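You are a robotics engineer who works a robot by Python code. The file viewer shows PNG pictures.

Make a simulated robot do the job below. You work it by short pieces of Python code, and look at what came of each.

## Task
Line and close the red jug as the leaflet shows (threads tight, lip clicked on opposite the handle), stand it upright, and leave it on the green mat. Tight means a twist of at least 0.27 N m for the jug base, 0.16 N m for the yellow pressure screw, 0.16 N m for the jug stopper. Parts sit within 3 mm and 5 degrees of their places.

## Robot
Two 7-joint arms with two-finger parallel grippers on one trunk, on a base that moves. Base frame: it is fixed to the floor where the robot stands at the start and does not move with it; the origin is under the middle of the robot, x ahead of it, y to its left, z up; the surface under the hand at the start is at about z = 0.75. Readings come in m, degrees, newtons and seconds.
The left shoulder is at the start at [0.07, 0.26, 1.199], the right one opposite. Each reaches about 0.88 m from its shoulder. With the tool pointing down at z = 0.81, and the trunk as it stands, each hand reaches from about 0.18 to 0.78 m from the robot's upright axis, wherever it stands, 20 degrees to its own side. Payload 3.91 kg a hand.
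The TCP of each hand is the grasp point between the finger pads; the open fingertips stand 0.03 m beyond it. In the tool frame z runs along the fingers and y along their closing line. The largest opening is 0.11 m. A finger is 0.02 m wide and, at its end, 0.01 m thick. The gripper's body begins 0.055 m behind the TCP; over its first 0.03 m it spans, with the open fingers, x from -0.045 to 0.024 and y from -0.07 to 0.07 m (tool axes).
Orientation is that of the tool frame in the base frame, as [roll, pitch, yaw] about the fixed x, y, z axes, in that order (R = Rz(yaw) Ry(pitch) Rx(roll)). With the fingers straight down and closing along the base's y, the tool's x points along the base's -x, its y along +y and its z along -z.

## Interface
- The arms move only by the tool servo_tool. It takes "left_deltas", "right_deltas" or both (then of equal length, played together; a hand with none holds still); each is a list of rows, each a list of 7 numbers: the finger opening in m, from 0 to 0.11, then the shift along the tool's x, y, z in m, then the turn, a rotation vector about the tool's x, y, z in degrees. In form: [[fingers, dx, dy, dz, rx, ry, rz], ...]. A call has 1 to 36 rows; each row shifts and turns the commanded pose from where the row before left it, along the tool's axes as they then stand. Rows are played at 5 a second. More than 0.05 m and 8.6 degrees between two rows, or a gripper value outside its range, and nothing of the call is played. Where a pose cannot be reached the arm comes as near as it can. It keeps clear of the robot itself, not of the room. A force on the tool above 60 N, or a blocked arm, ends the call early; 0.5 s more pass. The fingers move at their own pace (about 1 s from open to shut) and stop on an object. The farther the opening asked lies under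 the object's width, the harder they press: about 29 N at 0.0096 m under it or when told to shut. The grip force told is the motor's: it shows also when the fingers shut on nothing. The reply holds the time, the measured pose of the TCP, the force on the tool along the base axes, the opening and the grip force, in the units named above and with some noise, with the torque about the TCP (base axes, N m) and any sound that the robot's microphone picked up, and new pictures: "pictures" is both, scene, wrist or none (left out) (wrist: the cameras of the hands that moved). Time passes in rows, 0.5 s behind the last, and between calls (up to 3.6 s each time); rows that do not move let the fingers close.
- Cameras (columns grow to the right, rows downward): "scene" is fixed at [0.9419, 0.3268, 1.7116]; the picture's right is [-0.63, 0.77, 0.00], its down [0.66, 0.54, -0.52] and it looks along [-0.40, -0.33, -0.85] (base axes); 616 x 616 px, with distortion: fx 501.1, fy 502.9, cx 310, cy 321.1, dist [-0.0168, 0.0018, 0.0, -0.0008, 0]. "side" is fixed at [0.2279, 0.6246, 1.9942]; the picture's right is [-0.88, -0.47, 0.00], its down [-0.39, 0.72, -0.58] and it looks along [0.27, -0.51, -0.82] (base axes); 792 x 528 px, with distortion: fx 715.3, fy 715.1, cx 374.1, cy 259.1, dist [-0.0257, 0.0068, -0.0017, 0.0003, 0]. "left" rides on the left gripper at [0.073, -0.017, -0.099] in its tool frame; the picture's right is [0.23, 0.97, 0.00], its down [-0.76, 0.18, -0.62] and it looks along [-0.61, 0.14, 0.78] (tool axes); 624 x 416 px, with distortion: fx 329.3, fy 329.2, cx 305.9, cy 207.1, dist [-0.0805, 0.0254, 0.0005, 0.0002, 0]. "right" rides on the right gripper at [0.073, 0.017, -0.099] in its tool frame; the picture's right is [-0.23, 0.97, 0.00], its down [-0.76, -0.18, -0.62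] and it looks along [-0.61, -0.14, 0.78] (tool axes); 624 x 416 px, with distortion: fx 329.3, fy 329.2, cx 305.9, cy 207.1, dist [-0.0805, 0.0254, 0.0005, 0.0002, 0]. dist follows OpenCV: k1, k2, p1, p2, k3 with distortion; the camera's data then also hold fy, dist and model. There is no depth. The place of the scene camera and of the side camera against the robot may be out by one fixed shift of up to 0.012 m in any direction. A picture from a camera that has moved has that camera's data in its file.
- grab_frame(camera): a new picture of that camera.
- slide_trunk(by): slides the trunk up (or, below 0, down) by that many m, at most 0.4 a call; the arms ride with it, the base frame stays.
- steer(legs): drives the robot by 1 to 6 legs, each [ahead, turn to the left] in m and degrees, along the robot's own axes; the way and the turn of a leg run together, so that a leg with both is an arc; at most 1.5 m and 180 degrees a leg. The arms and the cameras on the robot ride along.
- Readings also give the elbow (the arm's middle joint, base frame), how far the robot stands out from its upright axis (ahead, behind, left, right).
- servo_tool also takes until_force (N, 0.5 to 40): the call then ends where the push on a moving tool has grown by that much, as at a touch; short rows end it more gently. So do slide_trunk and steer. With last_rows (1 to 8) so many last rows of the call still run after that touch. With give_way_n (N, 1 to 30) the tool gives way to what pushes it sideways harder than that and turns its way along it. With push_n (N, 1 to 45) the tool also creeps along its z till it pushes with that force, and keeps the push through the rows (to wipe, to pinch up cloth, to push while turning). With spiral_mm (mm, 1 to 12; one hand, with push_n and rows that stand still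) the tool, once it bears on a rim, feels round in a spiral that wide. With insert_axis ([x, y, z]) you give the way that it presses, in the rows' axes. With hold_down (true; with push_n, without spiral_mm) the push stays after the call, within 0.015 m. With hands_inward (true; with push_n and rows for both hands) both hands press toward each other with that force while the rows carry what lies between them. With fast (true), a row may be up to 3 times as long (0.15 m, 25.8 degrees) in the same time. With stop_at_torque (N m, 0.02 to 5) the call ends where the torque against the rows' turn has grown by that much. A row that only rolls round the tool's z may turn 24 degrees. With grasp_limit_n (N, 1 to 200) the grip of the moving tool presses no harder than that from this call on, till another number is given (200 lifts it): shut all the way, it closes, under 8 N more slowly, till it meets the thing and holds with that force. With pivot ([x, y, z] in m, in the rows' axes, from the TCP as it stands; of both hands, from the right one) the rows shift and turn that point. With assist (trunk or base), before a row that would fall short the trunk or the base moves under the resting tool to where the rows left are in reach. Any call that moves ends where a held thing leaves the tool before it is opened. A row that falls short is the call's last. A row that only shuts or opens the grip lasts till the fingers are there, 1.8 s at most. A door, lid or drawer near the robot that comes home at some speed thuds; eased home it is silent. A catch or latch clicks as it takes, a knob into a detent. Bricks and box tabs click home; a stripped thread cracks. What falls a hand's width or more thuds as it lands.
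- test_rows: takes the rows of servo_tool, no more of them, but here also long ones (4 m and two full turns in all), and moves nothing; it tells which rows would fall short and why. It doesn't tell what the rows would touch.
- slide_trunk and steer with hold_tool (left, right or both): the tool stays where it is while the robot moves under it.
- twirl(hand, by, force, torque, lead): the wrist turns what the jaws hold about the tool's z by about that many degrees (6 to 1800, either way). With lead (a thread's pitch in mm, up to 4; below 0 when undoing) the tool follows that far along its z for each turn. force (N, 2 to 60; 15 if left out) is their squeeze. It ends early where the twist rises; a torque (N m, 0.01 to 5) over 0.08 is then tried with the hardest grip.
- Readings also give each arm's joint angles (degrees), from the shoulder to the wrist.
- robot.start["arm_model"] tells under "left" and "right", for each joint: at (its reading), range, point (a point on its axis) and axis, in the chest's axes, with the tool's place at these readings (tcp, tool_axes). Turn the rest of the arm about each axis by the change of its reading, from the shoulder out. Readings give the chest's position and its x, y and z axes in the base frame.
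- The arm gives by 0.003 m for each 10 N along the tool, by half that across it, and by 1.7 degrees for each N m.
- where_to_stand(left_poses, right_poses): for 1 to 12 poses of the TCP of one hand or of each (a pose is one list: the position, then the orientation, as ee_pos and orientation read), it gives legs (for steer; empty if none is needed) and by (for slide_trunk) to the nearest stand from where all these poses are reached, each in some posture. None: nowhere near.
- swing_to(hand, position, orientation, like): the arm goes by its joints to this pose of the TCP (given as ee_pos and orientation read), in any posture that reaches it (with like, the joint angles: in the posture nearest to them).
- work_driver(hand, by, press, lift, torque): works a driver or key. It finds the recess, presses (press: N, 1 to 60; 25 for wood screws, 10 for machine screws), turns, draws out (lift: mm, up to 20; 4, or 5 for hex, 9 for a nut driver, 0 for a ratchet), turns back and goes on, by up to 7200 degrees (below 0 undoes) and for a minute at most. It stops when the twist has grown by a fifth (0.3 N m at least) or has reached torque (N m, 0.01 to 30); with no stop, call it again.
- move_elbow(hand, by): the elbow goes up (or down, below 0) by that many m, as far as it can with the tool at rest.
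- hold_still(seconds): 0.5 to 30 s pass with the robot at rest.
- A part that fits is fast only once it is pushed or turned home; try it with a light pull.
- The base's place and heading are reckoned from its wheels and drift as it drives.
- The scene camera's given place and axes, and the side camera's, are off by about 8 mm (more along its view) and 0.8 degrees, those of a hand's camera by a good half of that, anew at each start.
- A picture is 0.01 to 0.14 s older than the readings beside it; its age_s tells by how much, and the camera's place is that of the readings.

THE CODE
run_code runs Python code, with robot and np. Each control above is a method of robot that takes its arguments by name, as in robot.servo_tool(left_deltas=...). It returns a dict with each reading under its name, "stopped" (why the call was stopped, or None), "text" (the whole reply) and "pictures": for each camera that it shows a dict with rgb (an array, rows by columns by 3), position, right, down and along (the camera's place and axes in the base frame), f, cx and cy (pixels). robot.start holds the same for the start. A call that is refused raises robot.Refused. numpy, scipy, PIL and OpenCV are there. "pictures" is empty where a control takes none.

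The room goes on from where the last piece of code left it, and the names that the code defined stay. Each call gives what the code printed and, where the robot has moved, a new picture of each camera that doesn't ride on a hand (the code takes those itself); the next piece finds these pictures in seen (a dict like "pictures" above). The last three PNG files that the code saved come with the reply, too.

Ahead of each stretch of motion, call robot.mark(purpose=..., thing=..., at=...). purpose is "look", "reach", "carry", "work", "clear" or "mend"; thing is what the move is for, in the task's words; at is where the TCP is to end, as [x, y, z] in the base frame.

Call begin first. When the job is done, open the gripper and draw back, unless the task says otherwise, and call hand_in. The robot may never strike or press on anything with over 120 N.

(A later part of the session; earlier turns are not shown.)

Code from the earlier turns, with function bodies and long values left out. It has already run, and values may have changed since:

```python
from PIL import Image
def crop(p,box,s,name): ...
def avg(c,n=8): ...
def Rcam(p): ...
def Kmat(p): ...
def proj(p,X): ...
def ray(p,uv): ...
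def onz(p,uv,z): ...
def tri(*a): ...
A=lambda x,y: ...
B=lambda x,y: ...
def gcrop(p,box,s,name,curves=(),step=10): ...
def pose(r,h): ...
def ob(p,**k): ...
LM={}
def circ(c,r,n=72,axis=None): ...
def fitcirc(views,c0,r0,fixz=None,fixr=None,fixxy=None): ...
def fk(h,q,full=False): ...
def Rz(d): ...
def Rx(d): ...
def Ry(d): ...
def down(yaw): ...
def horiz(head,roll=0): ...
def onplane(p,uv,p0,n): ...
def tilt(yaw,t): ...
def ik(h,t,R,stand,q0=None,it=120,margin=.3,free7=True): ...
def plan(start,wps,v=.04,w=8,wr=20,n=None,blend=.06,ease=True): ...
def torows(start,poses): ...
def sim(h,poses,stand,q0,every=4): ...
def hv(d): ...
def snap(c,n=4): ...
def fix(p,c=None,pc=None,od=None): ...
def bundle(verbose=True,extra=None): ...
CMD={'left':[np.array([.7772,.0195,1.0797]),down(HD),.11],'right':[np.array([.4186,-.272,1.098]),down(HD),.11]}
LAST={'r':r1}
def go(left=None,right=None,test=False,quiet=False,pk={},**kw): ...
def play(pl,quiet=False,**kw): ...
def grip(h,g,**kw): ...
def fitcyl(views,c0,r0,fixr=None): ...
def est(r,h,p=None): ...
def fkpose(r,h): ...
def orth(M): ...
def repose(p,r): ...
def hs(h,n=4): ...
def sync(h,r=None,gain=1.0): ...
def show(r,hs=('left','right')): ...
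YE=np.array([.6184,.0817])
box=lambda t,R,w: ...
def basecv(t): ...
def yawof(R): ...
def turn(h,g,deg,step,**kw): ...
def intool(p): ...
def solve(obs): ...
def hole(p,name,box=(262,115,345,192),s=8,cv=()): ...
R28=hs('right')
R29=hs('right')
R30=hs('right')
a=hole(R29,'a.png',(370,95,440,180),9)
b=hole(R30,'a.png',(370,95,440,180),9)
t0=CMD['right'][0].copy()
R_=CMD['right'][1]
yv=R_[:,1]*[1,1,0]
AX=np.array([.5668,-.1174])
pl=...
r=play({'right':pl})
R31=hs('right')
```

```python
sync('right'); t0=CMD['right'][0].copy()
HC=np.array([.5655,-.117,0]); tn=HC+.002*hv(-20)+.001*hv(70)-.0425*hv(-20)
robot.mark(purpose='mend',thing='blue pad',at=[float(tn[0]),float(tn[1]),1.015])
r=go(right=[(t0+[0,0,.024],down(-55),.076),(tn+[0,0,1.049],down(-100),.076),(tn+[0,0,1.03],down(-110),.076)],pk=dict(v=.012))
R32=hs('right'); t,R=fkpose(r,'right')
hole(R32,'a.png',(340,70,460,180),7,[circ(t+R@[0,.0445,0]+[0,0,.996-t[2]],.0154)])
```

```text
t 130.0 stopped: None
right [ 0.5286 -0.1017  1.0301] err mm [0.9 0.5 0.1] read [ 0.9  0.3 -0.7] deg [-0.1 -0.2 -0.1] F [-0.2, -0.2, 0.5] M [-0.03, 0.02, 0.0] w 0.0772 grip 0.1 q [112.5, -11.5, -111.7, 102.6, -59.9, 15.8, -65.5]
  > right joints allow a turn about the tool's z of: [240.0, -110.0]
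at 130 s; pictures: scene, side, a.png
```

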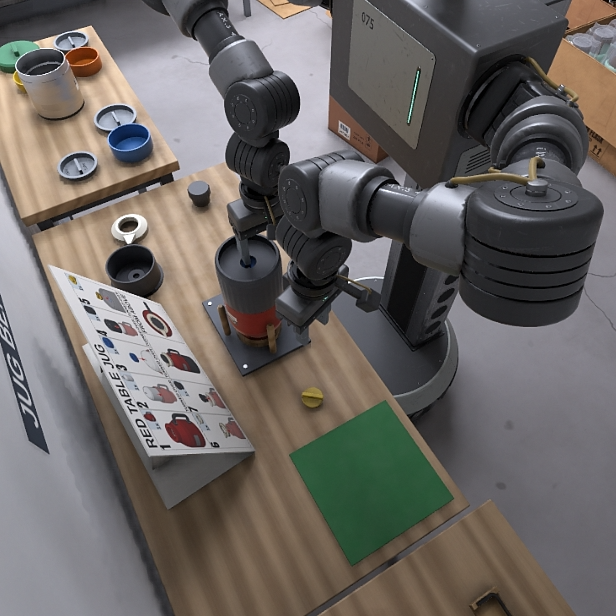

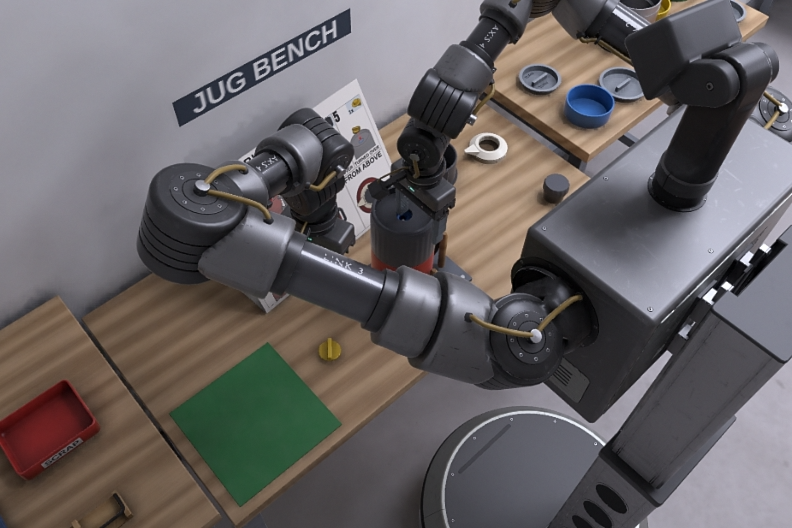

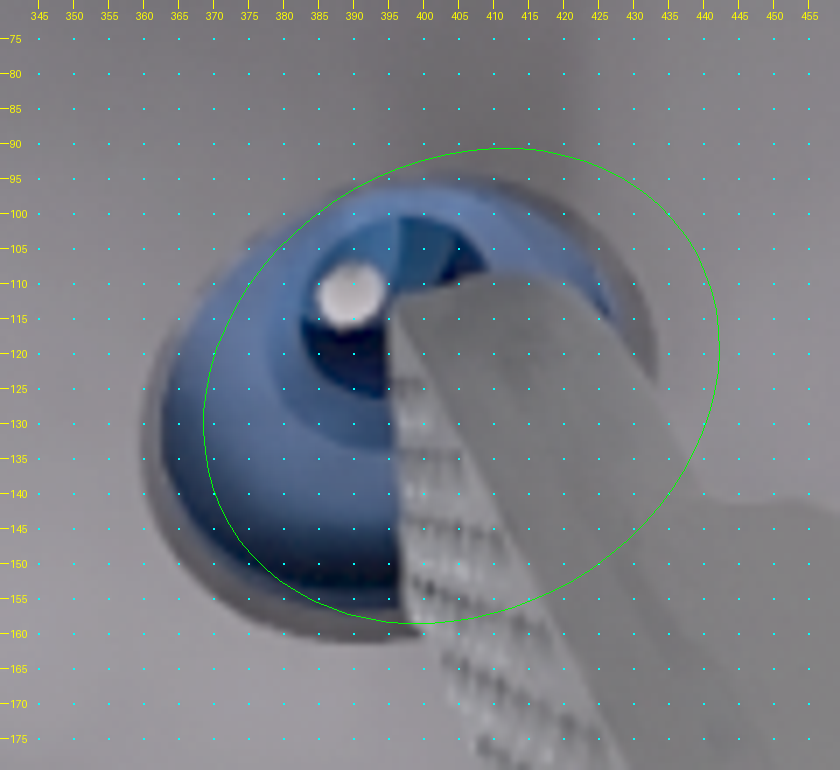

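```python
sync('right'); t0=CMD['right'][0].copy(); R_=CMD['right'][1]; d=R_@[.0004,-.001,0]
r=play({'right':[(t0+d-[0,0,z],R_,.076) for z in (.004,.008,.011,.0135)]})
R33=hs('right')
rows=[[.076,0,0,0,0,0,0]]*3+[[.076,0,-.002,0,0,0,0]]*2+[[.076,-.0008,0,0,0,0,2.2]]*3+[[.076,0,.0015,0,0,0,0]]*2
r=robot.servo_tool(right_deltas=rows,push_n=5,pivot=[0,.0425,.028]); LAST['r']=r; show(r,('right',)); sync('right')
R34=hs('right')
a=hole(R33,'a.png',(350,90,460,190),6); b=hole(R34,'a.png',(350,90,460,190),6); Image.fromarray(np.hstack([np.array(a),np.array(b)])).save('a.png')
```

```text
t 131.1 stopped: None
right [ 0.5273 -0.1018  1.0167] err mm [-0.6 -0.7  0.3] read [ 0.8 -0.1  1.2] deg [-0.  -0.   0.2] F [0.0, 0.1, 0.0] M [0.01, -0.02, -0.02] w 0.0772 grip 0.1 q [111.0, -11.9, -112.7, 102.5, -59.5, 14.3, -65.6]
  > right joints allow a turn about the tool's z of: [240.0, -110.0]
t 133.5 stopped: None
right [ 0.5274 -0.0979  1.0155] err mm [-0.4  3.1 -0.9] read [ 0.1  2.7 -1.5] deg [ 0.1 -0.3 -6.7] F [0.8, 0.9, 4.2] M [-0.04, -0.21, 0.06] w 0.0772 grip 0.7 q [110.2, -12.1, -111.9, 102.1, -60.5, 13.6, -58.9]
  > right joints allow a turn about the tool's z of: [230.0, -120.0]
at 134 s; pictures: scene, side, a.png
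```

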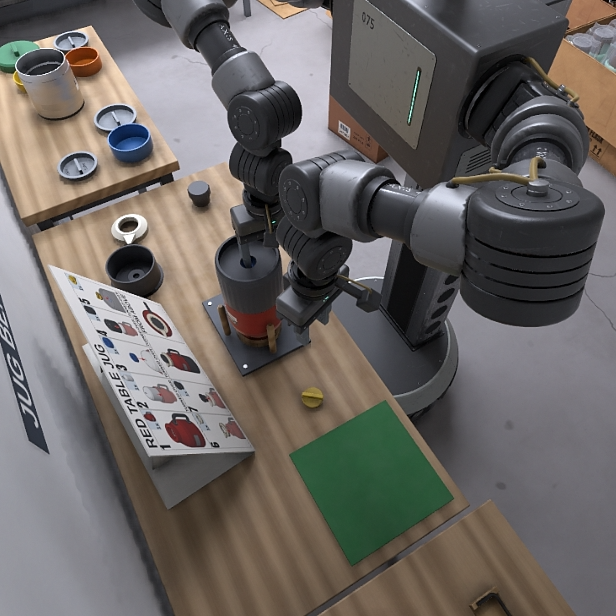

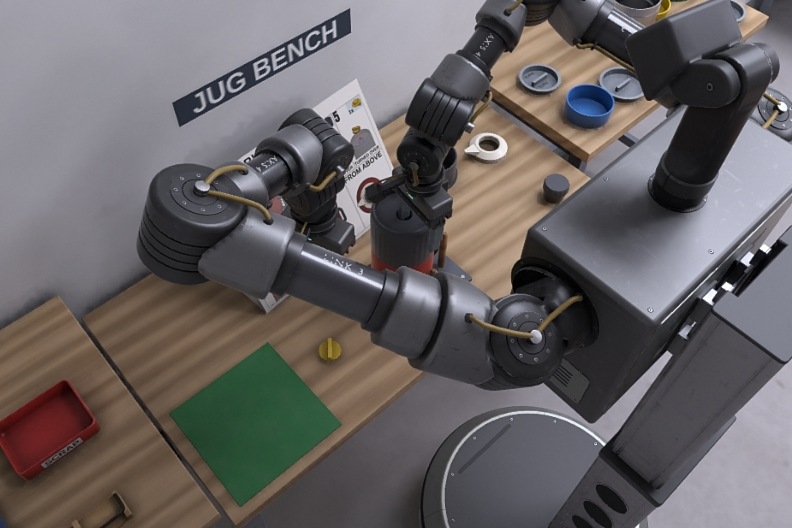

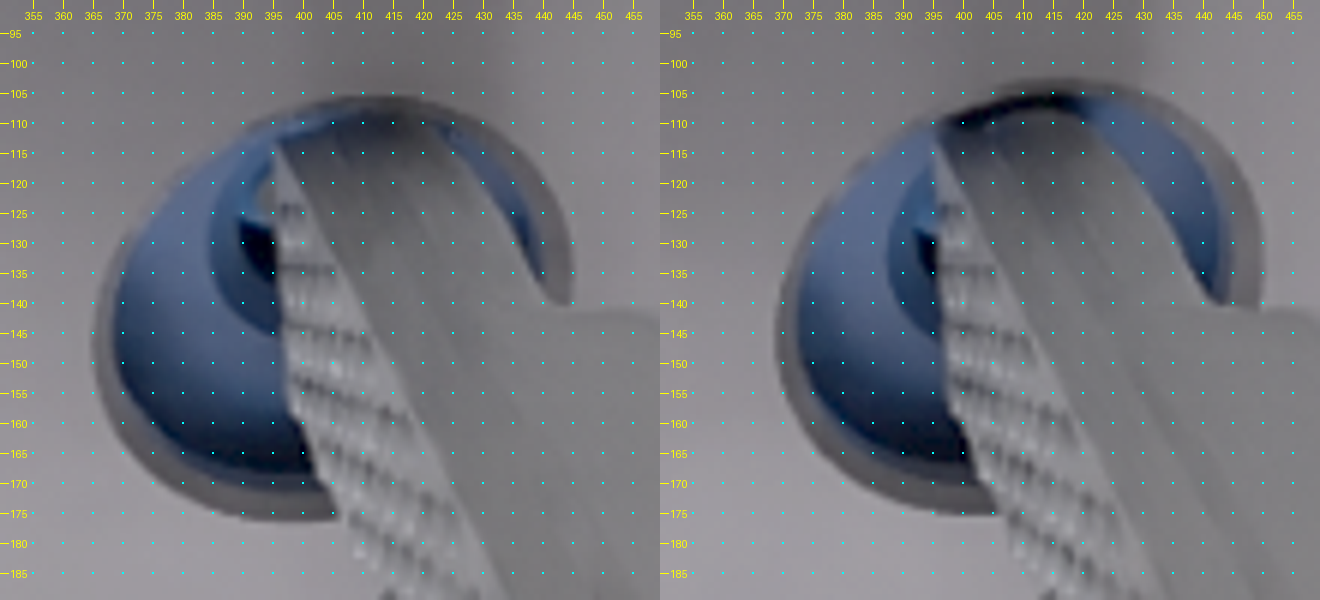

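```python
t0=CMD['right'][0].copy()-[0,0,.0012]; CMD['right'][0]=t0; R_=CMD['right'][1]
r=play({'right':[(t0+[0,0,z],R_,.076) for z in (.004,.012,.02)]})
R35=hs('right')
a=hole(R32,'a.png',(350,80,440,170),7); b=hole(R35,'a.png',(350,80,440,170),7); Image.fromarray(np.hstack([np.array(a),np.array(b)])).save('a.png')
```

```text
t 134.5 stopped: None
right [ 0.5274 -0.0997  1.0326] err mm [-0.1 -1.8 -1.6] read [-0.4 -1.2 -1.9] deg [ 0.   0.1 -0.1] F [1.4, 0.3, -0.2] M [0.04, 0.02, 0.04] w 0.0772 grip 0.1 q [112.0, -11.3, -110.4, 102.7, -61.3, 15.4, -58.7]
  > right joints allow a turn about the tool's z of: [230.0, -120.0]
at 134 s; pictures: scene, side, a.png
```

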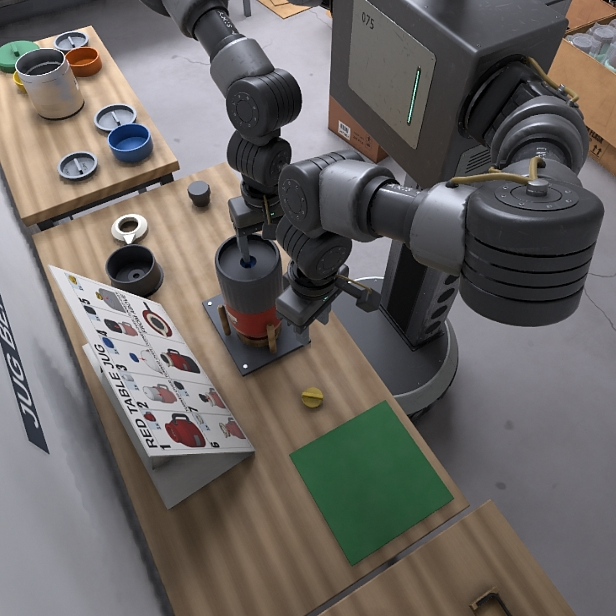

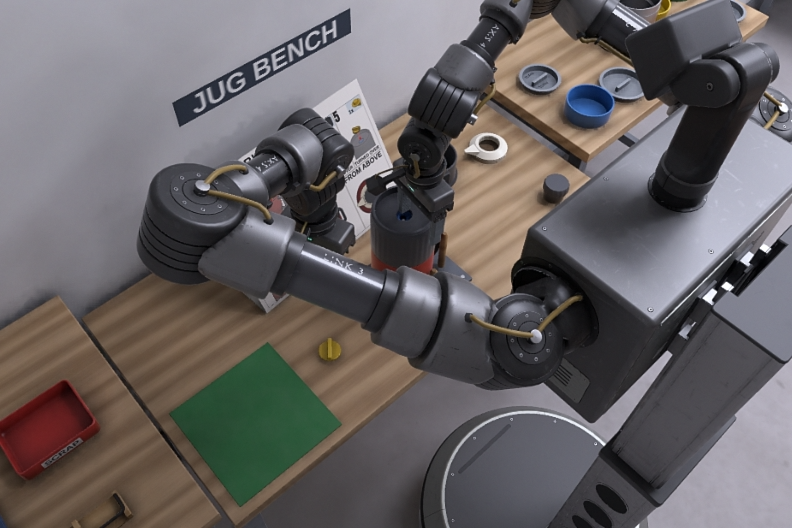

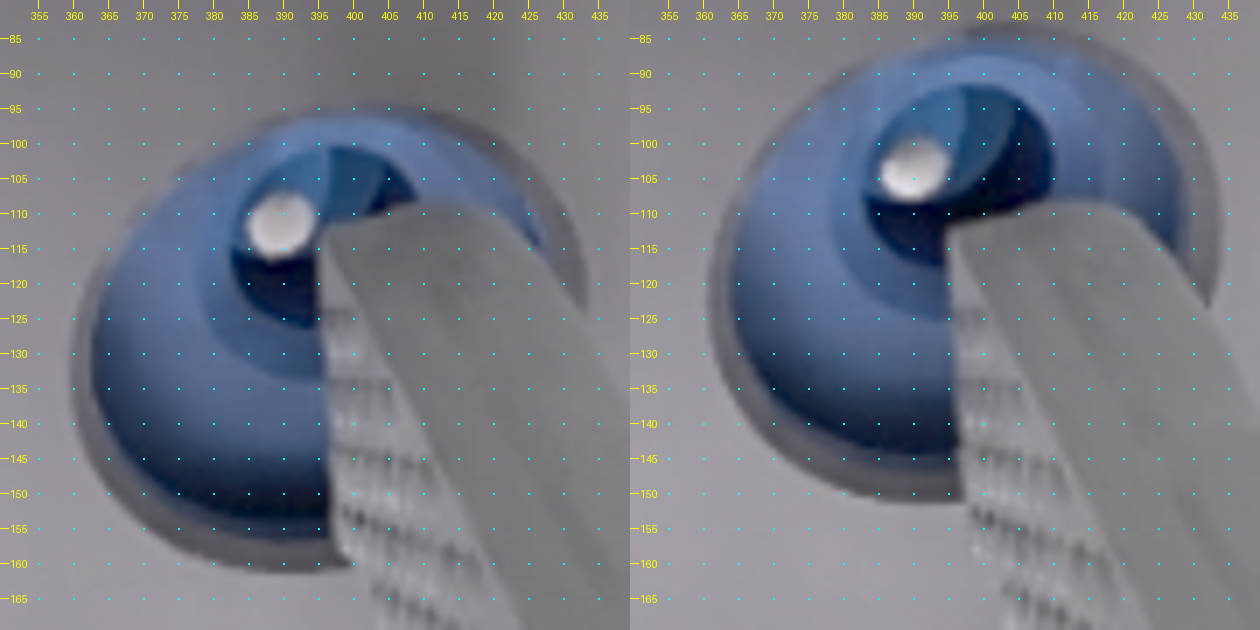

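```python
def offs(p,hp,pad,pip,sink=.003):
    q=fix(p); c=fitcirc([(q,hp)],[.565,-.117,.996],.0154,fixz=.996)[0]
    a=onz(q,pad,.996-.0148+sink)[:2]-c[:2]; b=onz(q,pip,.996-.0198+sink)[:2]-c[:2]
    print(c,'pad',a*1e3,np.hypot(*a)*1e3,'pip',b*1e3,'rel',(a-b)*1e3)
offs(R31,[(268.5,149),(341.8,148),(305.5,182.3),(305,117.5)],(311.6,142),(308.1,134.3))
offs(R32,[(359.3,133),(433.3,121),(402,94),(391,161.3)],(396.4,113.4),(389.5,111.7))
offs(R35,[(360.5,123),(434,112),(403,82.7),(392,151.3)],(396.4,104.7),(390,103.6))
```

```text
[ 0.5653 -0.1166  0.996   0.0155] pad [2.8853 1.1151] 3.0932797900015068 pip [0.766  0.8657] rel [2.1193 0.2495]
[ 0.5666 -0.1163  0.996   0.0155] pad [3.2226 0.6967] 3.297091225620778 pip [0.9154 0.6251] rel [2.3073 0.0716]
[ 0.5662 -0.1161  0.996   0.0154] pad [2.6951 0.0339] 2.695301332429745 pip [ 0.5063 -0.0277] rel [2.1888 0.0615]
at 134 s; pictures: none, as the robot has not moved
```

```python
sync('right'); t0=CMD['right'][0].copy(); AX=np.array([.5655,-.1166])
robot.mark(purpose='reach',thing='jug base',at=[float(AX[0]),float(AX[1]),1.025])
r=go(right=[(t0+[.002,0,.016],down(-108),.076),(np.array([*AX,1.048]),down(-80),.076),(np.array([*AX,1.04]),down(-76),.076),(np.array([*AX,1.0255]),down(-70),.076)],pk=dict(v=.012,w=6))
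robot.mark(purpose='work',thing='jug base',at=[float(AX[0]),float(AX[1]),1.023])
r=grip('right',.1)
r=turn('right',.1,252,7,push_n=4,stop_at_torque=.15)
R36=hs('right'); hole(R36,'a.png'); L36=hs('left'); gcrop(L36,(140,180,300,290),7,'b.png')
```

```text
t 136.9 stopped: None
right [ 0.566  -0.1158  1.0252] err mm [ 0.5  0.8 -0.3] read [ 0.5  1.3 -0.3] deg [-0.3  0.4  0.1] F [0.3, -0.2, -0.9] M [-0.03, -0.02, 0.0] w 0.0772 grip 0.1 q [114.4, -12.9, -119.0, 95.0, -53.9, 21.2, -111.4]
  > right joints allow a turn about the tool's z of: [290.0, -70.0]
t 142.1 stopped: None
right [ 0.5655 -0.116   1.025 ] err mm [ 0.   0.6 -0.5] read [ 0.2  0.9 -0.4] deg [-0.2  0.4  0.1] F [1.6, 1.3, 0.5] M [-0.01, -0.02, 0.03] w 0.0879 grip 0.1 q [114.4, -12.8, -119.0, 95.2, -53.8, 21.1, -111.3]
  > left_mean force: [-0.07, -0.1, 0.11]
  > right_mean force: [0.86, 0.09, 0.03]
  > right joints allow a turn about the tool's z of: [290.0, -70.0]
t 148.9 stopped: stopped in row 31 (right hand): the torque grew by the amount asked; the commanded pose is now the measured one
right [ 0.5669 -0.1172  1.0238] err mm [ 1.4 -0.6 -1.7] read [ 0.2 -0.6 -1.4] deg [ 0.  -0.5 -0. ] F [-0.1, -0.5, 1.2] M [0.03, -0.1, -0.17] w 0.0883 grip 0.1 q [96.7, -8.0, -94.7, 90.3, -84.2, 6.1, 81.7]
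  > right joints allow a turn about the tool's z of: [90.0, -270.0]
  > stopped in row 31 (right hand): the torque grew by the amount asked; the commanded pose is now the measured one
yaw 87.00674291277956
at 151 s; pictures: scene, side, a.png, b.png
```

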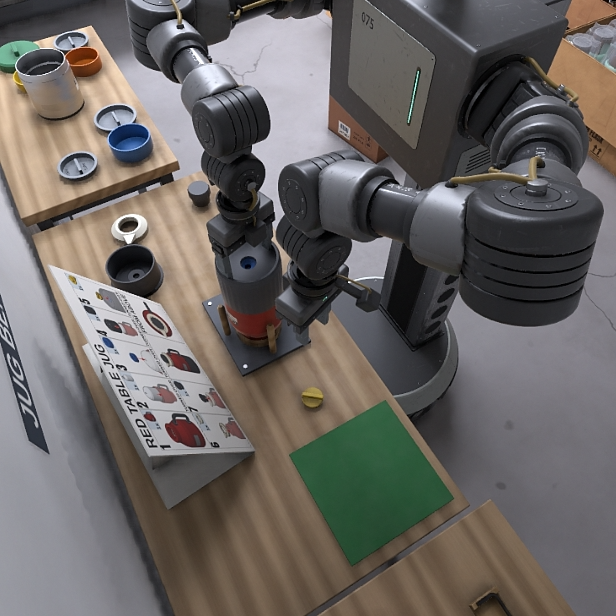

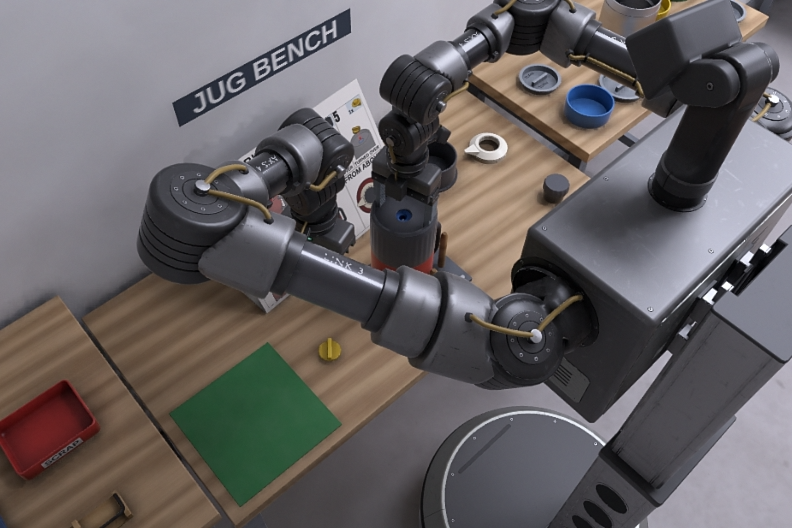

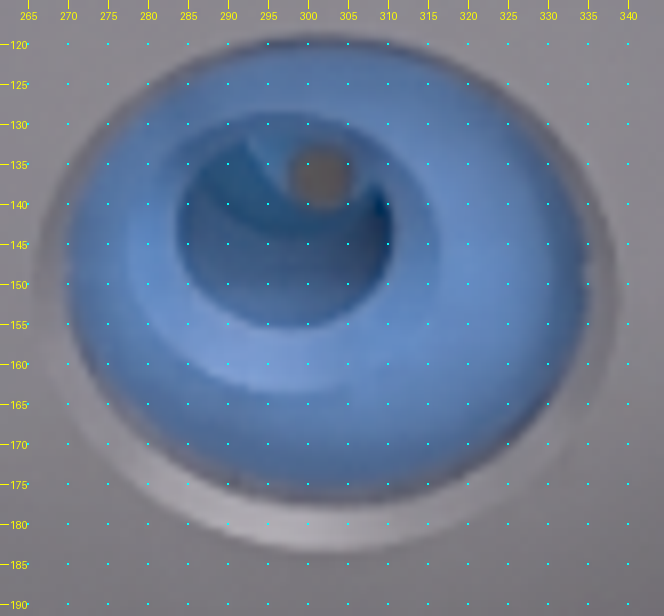

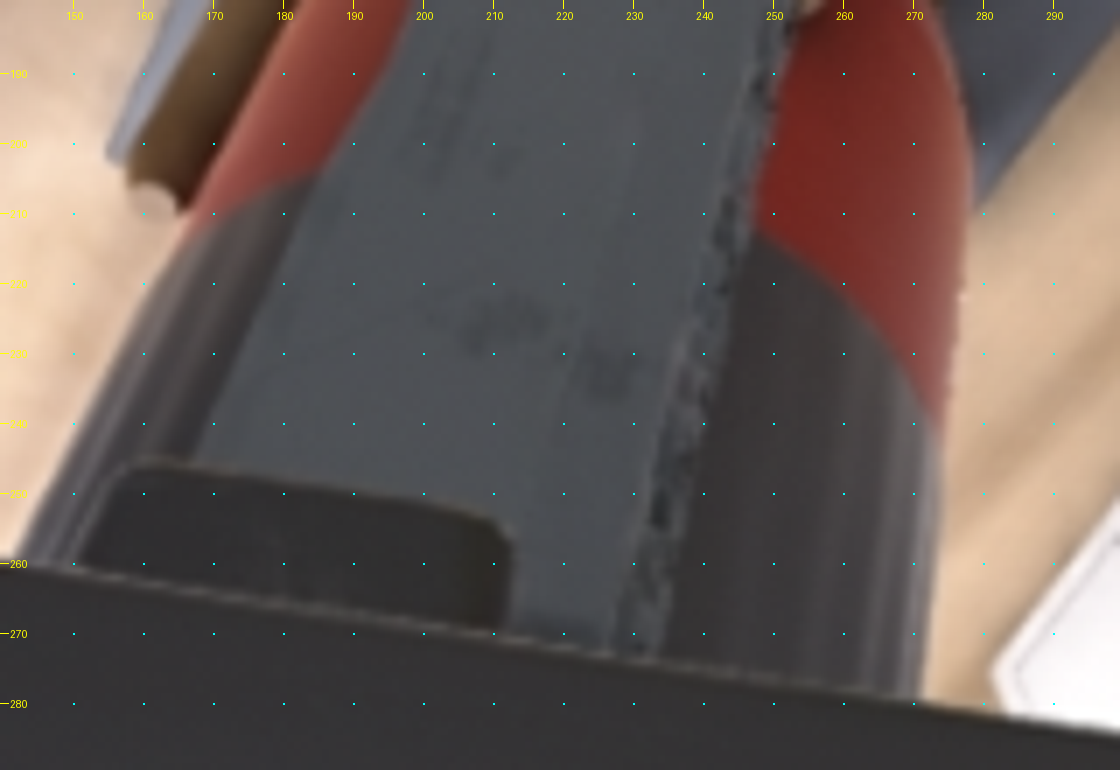

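```python
offs(R36,[(265.5,150),(339.3,150),(302,118.7),(302.5,183.5)],(297.2,143.4),(301.6,136.7),sink=.0045)
r=turn('right',.1,8,2,stop_at_torque=.7)
```

```text
[ 0.5669 -0.1177  0.996   0.0155] pad [2.6884 0.1561] 2.692966052675735 pip [ 0.7022 -0.0726] rel [1.9862 0.2287]
t 154.5 stopped: None
right [ 0.5654 -0.1169  1.0233] err mm [-1.3  0.2 -0.6] read [-1.1  0.4  0.1] deg [ 0.1 -0.5 -0. ] F [-1.7, 0.0, 0.4] M [-0.04, 0.01, 0.37] w 0.0884 grip 0.1 q [99.4, -8.3, -98.8, 91.3, -79.4, 8.6, 90.3]
  > right joints allow a turn about the tool's z of: [80.0, -280.0]
yaw 79.78187394612127
at 155 s; pictures: scene, side
```

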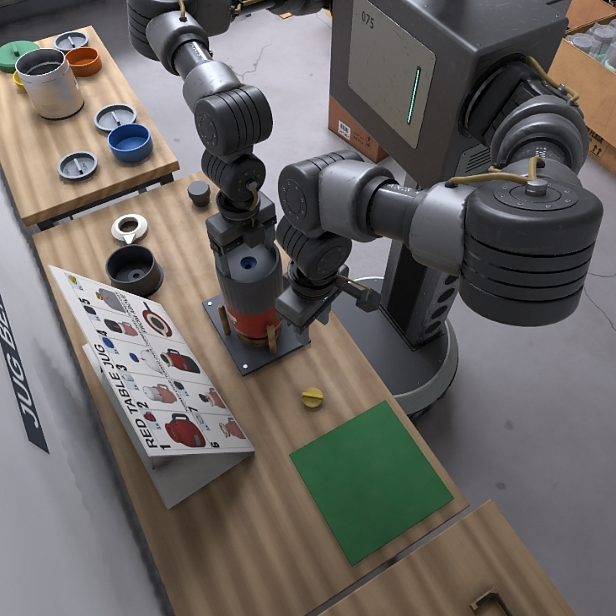

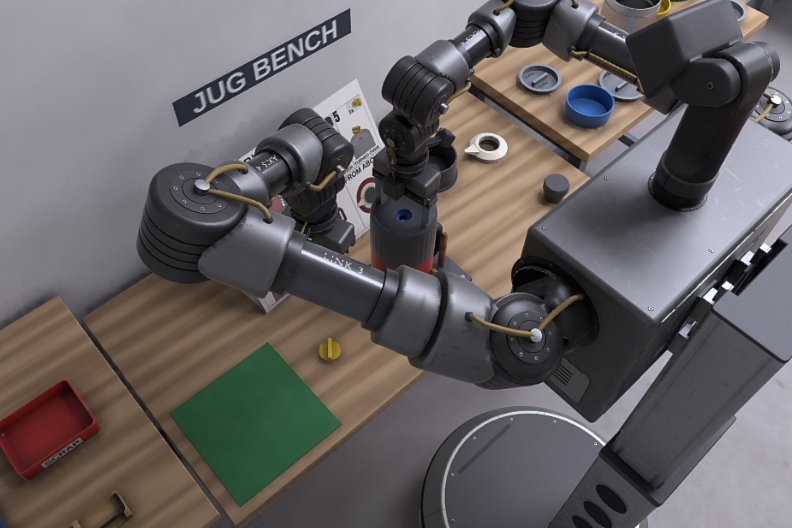

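```python
r=turn('right',.1,2,1)
```

```text
t 157.3 stopped: None
right [ 0.5663 -0.1164  1.0237] err mm [0.9 0.5 0.3] read [ 0.4 -0.1  0.6] deg [ 0.1 -0.5 -0. ] F [1.6, -1.5, 0.8] M [0.02, -0.02, 0.37] w 0.0884 grip 0.0 q [102.4, -8.7, -102.7, 92.3, -74.8, 11.2, 93.3]
  > right joints allow a turn about the tool's z of: [80.0, -260.0]
yaw 78.2418084952896
at 157 s; pictures: scene, side
```

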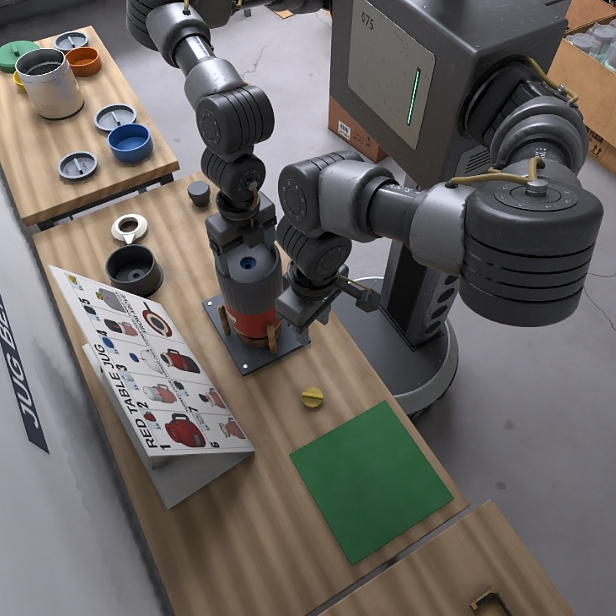

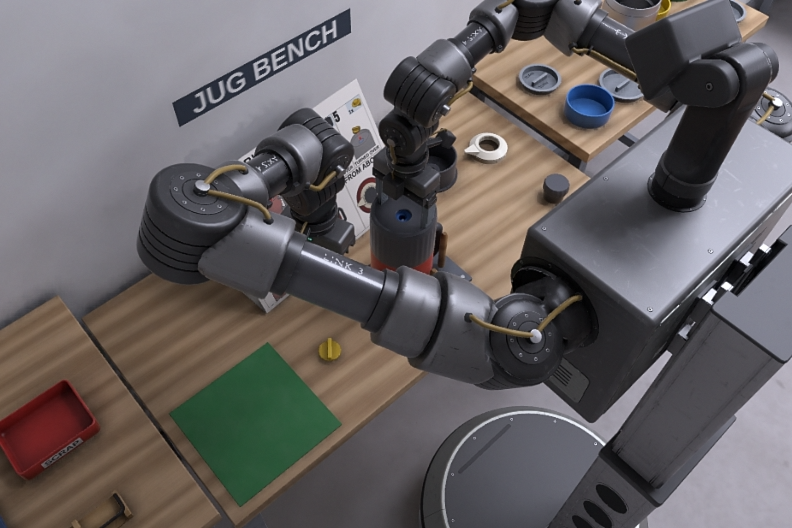

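```python
robot.mark(purpose='clear',thing='jug base',at=[float(AX[0]),float(AX[1]),1.06])
r=grip('right',.076); sync('right'); sync('left')
robot.mark(purpose='reach',thing='yellow pressure screw',at=[float(YE[0]),float(YE[1]),.793])
A3=np.array([*AX,0]); HH=68.5
wr=[(A3+[0,0,1.062],down(78),.076),(A3-.12*hv(HH)+[0,0,1.04],horiz(HH)@Ry(-50)@Rz(180),.06),(A3-.165*hv(HH)+[0,0,.92],horiz(HH)@Ry(-8)@Rz(180),.05),(A3-.155*hv(HH)+[0,0,.886],horiz(HH,180),.05)]
wl=[([*YE,.825],down(-59.3),.03)]
pl=go(left=wl,right=wr,test=True,pk=dict(v=.03))
r=play(pl)
L37,R37=hs('left'),hs('right')
gcrop(fix(L37),(200,30,420,210),5,'a.png',[circ([*YE,.7624],.0222),np.array([[*YE,.7717]])+np.outer([-.021,.021],hv(-59.3))])
hcv=np.array([A3-rr*hv(HH)+[0,0,z] for rr,z in[(.06,.889),(.085,.889),(.098,.876),(.098,.812),(.085,.799),(.05,.799)]])
gcrop(fix(R37),(100,0,520,300),3,'b.png',[hcv,circ([*AX,.91],.0597),LM['p4'][None],LM['p5'][None]],step=20)
```

```text
t 158.5 stopped: None
right [ 0.5658 -0.1166  1.0233] err mm [-0.4  0.  -0.5] read [-0.6 -0.5  0. ] deg [-0.   0.2 -0.8] F [0.0, -0.2, 0.1] M [-0.01, -0.02, -0.03] w 0.0761 grip 0.0 q [102.3, -8.7, -102.6, 92.3, -75.0, 11.3, 94.1]
  > left_mean force: [-0.04, -0.24, -0.15]
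  > right_mean force: [0.1, -0.05, 0.45]
  > right joints allow a turn about the tool's z of: [80.0, -260.0]
15 rows every row is in reach
t 162.0 stopped: None
left [0.6188 0.0819 0.8254] err mm [0.4 0.2 0.4] read [ 1.2 -0.3  0.2] deg [ 0.2  0.1 -0.3] F [-0.4, 0.4, -0.4] M [-0.01, -0.03, 0.02] w 0.0302 grip 0.0 q [84.2, 34.8, -122.7, 109.2, -57.1, -15.6, 121.2]
right [ 0.508  -0.2593  0.8872] err mm [-0.7  1.5  1.2] read [-0.3  0.8  0.9] deg [-0.1  0.1  0. ] F [-0.4, -0.2, 0.7] M [0.0, 0.0, 0.01] w 0.0518 grip 0.1 q [45.0, 42.8, -93.2, 90.9, 4.7, 40.5, 46.0]
  > left joints allow a turn about the tool's z of: [300.0, -50.0]
  > right joints allow a turn about the tool's z of: [160.0, -240.0]
at 162 s; pictures: scene, side, a.png, b.png
```

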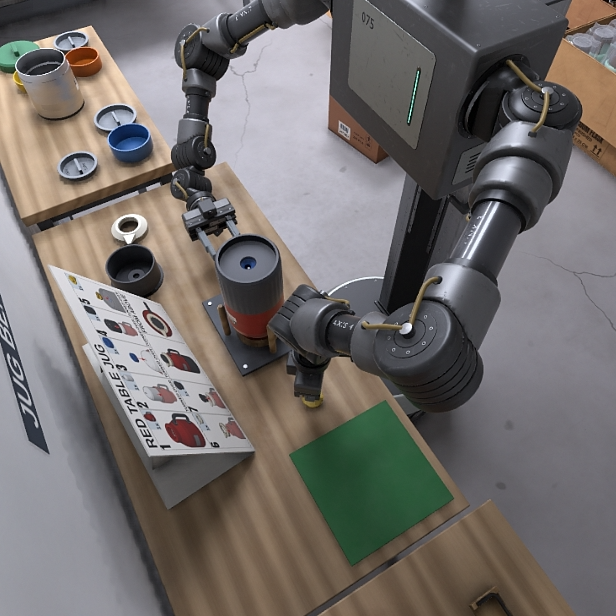

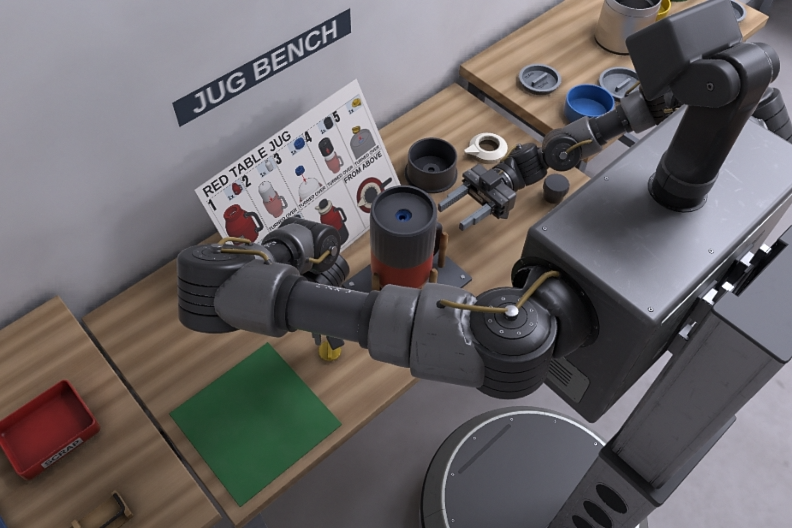

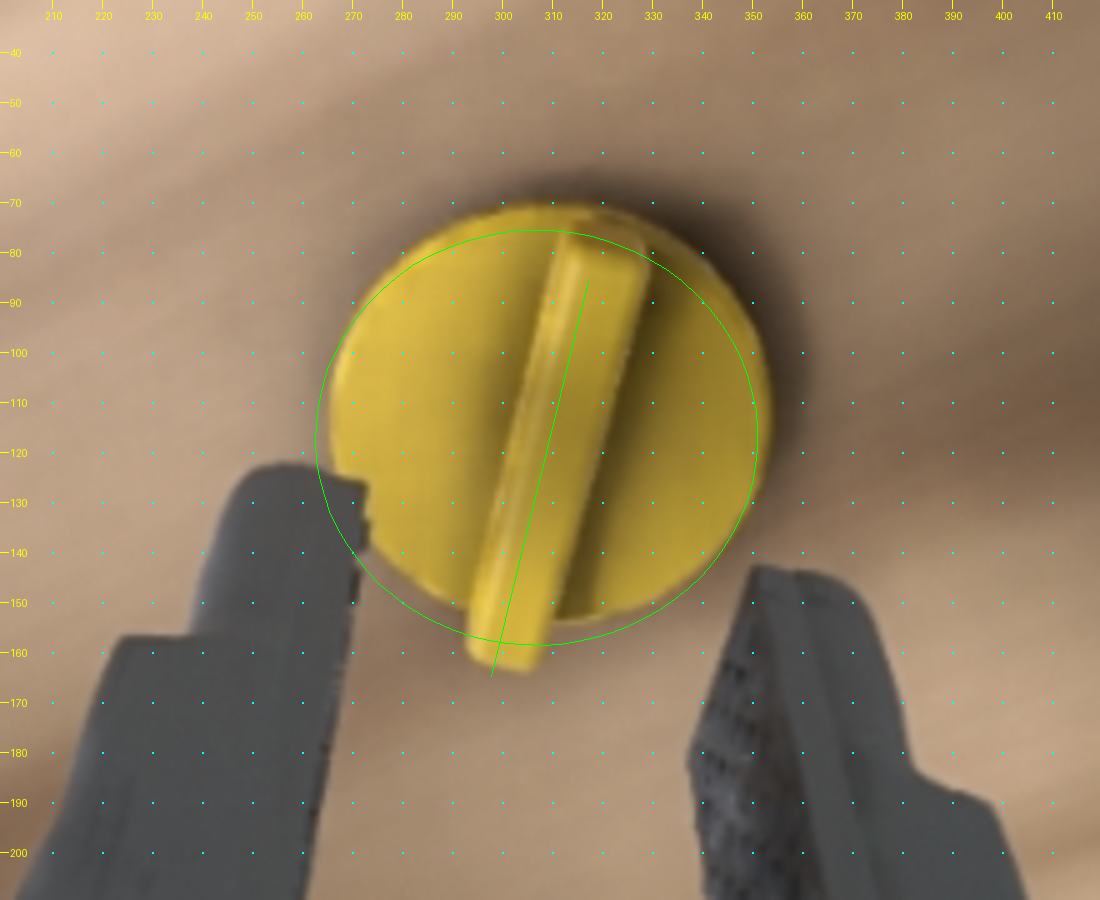

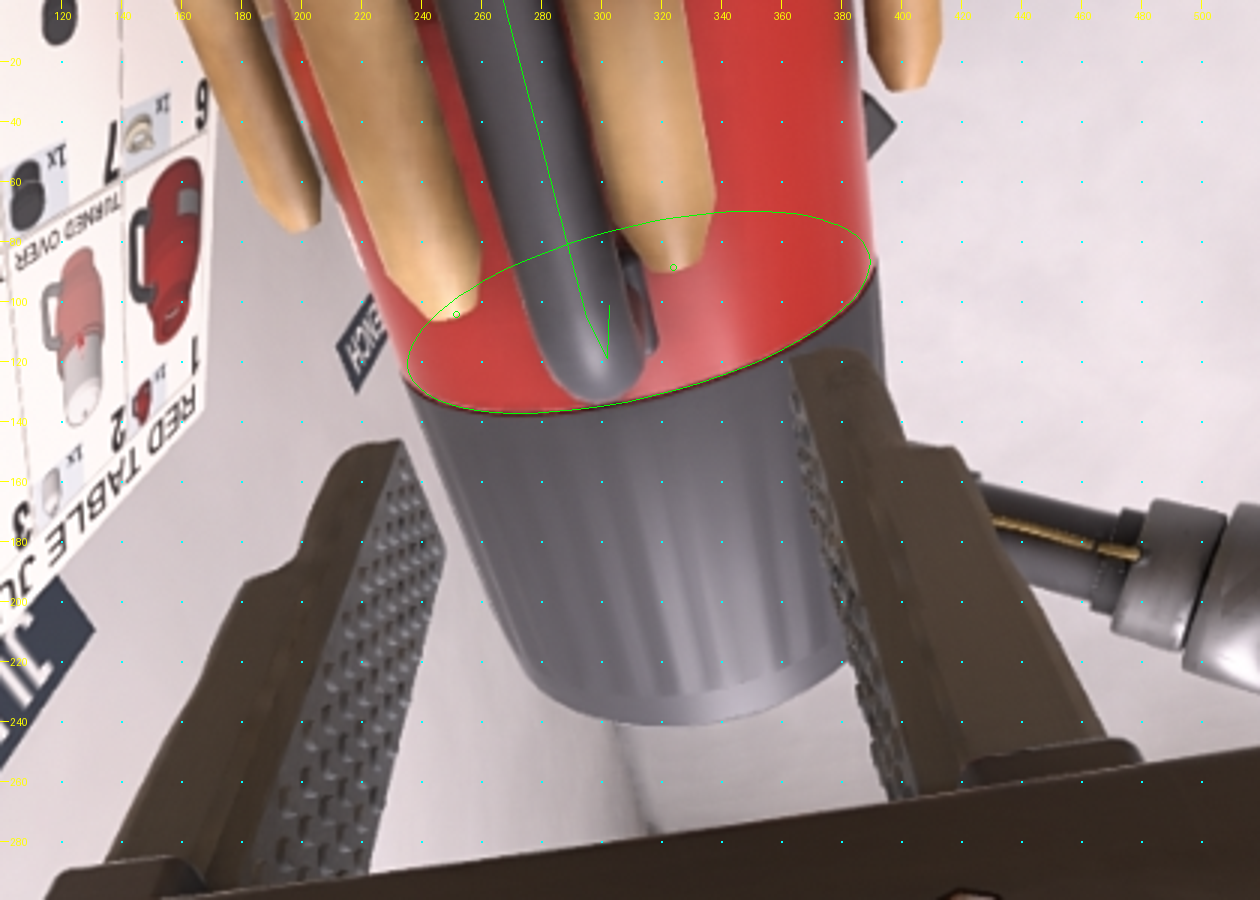

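```python
sync('left'); RY=down(-59.6)
c=fitcirc([(fix(L37),[(265.3,113),(354,116),(312,154),(280,142),(344,139),(275,88)])],[*YE,.762],.0222,fixz=.7615)[0]; print(c)
pl=plan(CMD['left'],[(np.array([*c[:2],.805]),RY,.024),(np.array([*c[:2],.796]),RY,.02)],v=.005,ease=False)+[(np.array([*c[:2],z]),RY,.02) for z in np.arange(.794,.785,-.002)]
r=play({'left':pl},until_force=2.5)
L38=hs('left'); t,R=fkpose(r,'left')
gcrop(fix(L38),(220,60,420,220),5,'a.png',[circ(t+R@[0,0,.0285],.0222)])
```

```text
[0.6181 0.0845 0.7615 0.022 ]
t 164.5 stopped: stopped in row 10 (left hand): the force on the tool changed by as much as was asked; the commanded pose now lies on the row's line, as far along as the tool got
left [0.6188 0.0847 0.7922] err mm [0.7 0.2 6.2] read [ 0.9 -0.4  5.8] deg [-0.1 -0.2  0. ] F [-0.2, -0.3, 1.4] M [-0.03, 0.02, -0.02] w 0.0203 grip 0.4 q [79.8, 34.5, -123.0, 105.0, -53.8, -17.7, 117.3]
  > left joints allow a turn about the tool's z of: [290.0, -60.0]
  > stopped in row 10 (left hand): the force on the tool changed by as much as was asked; the commanded pose now lies on the row's line, as far along as the tool got
at 164 s; pictures: scene, side, a.png
```

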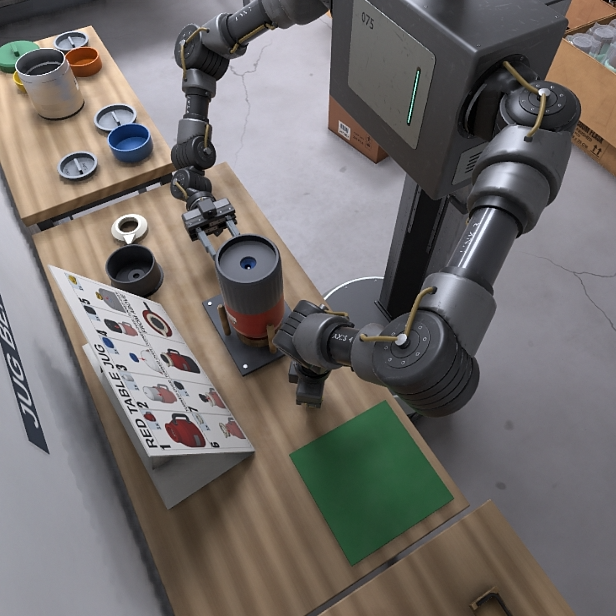

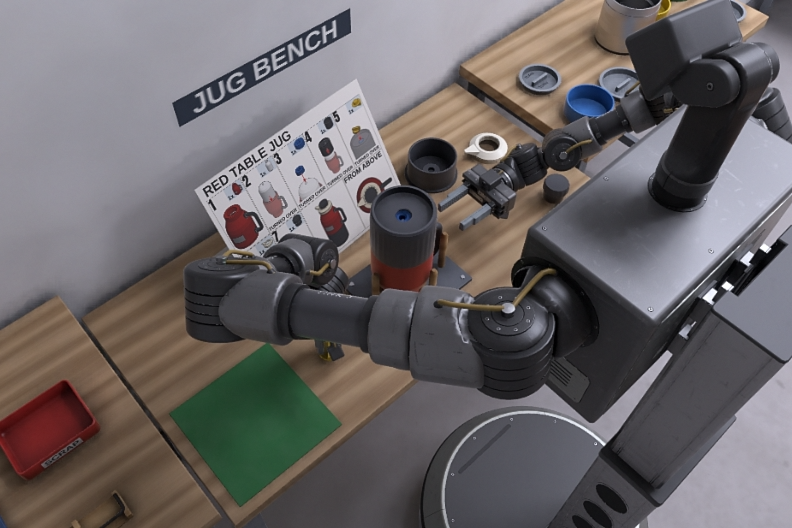

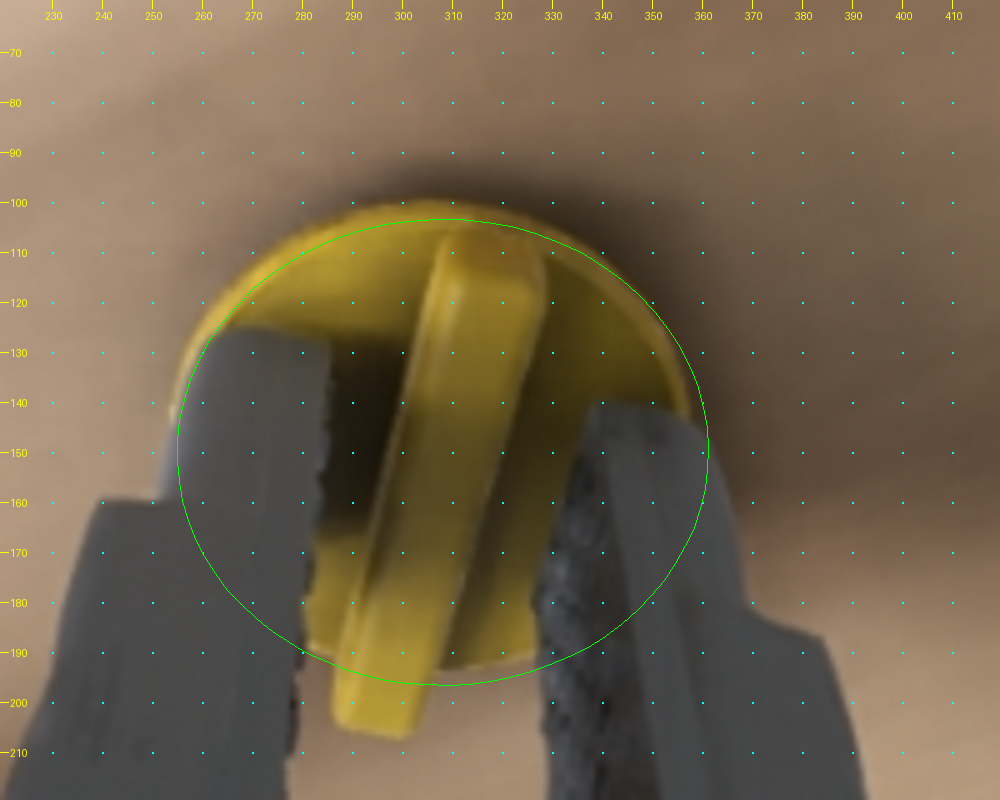

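```python
t0=CMD['left'][0]+RY@[.001,-.0005,-.0008]
r=play({'left':[(t0,RY,.016),(t0,RY,0)]},grasp_limit_n=200)
robot.mark(purpose='carry',thing='yellow pressure screw',at=[float(AX[0]),float(AX[1]),1.031])
wl=[(t0+[0,0,.06],RY,0),([.605,.025,1.05],RY,0),([.58,-.065,1.078],RY,0),([*AX,1.072],RY,0),([*AX,1.046],RY,0)]
r=go(left=wl,pk=dict(v=.032))
L39,S39,D39=hs('left'),snap('scene',8),snap('side',8); t,R=fkpose(r,'left')
cv=[circ(t+R@[0,0,.0293],.0222),circ([*AX,1.0095],.0522),circ([*AX,.9945],.0154)]
gcrop(fix(L39),(140,0,480,280),3.5,'a.png',cv,step=20)
a=gcrop(fix(S39),(210,220,290,290),8,'b.png',cv); b=gcrop(fix(D39),(365,175,445,245),8,'b.png',cv)
Image.fromarray(np.hstack([np.array(a),np.array(b)])).save('b.png')
```

```text
t 165.1 stopped: None
left [0.6173 0.0852 0.7931] err mm [-0.6  0.   0.2] read [ 0.5 -0.8 -1. ] deg [-0.2 -0.2  0.1] F [0.4, -0.6, -0.2] M [0.02, 0.03, -0.03] w 0.0066 grip 29.1 q [79.8, 34.7, -122.9, 105.5, -53.9, -18.0, 117.6]
  > left joints allow a turn about the tool's z of: [290.0, -60.0]
t 168.6 stopped: None
left [ 0.5651 -0.1174  1.0469] err mm [-0.4 -0.8  0.9] read [ 0.2 -0.6  0.9] deg [ 0. -0.  0.] F [-0.5, 0.1, 0.6] M [0.03, 0.01, 0.0] w 0.0066 grip 28.7 q [110.3, 7.7, -109.1, 111.5, -67.7, 12.9, 153.0]
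  > left joints allow a turn about the tool's z of: [330.0, -20.0]
at 169 s; pictures: scene, side, a.png, b.png
```

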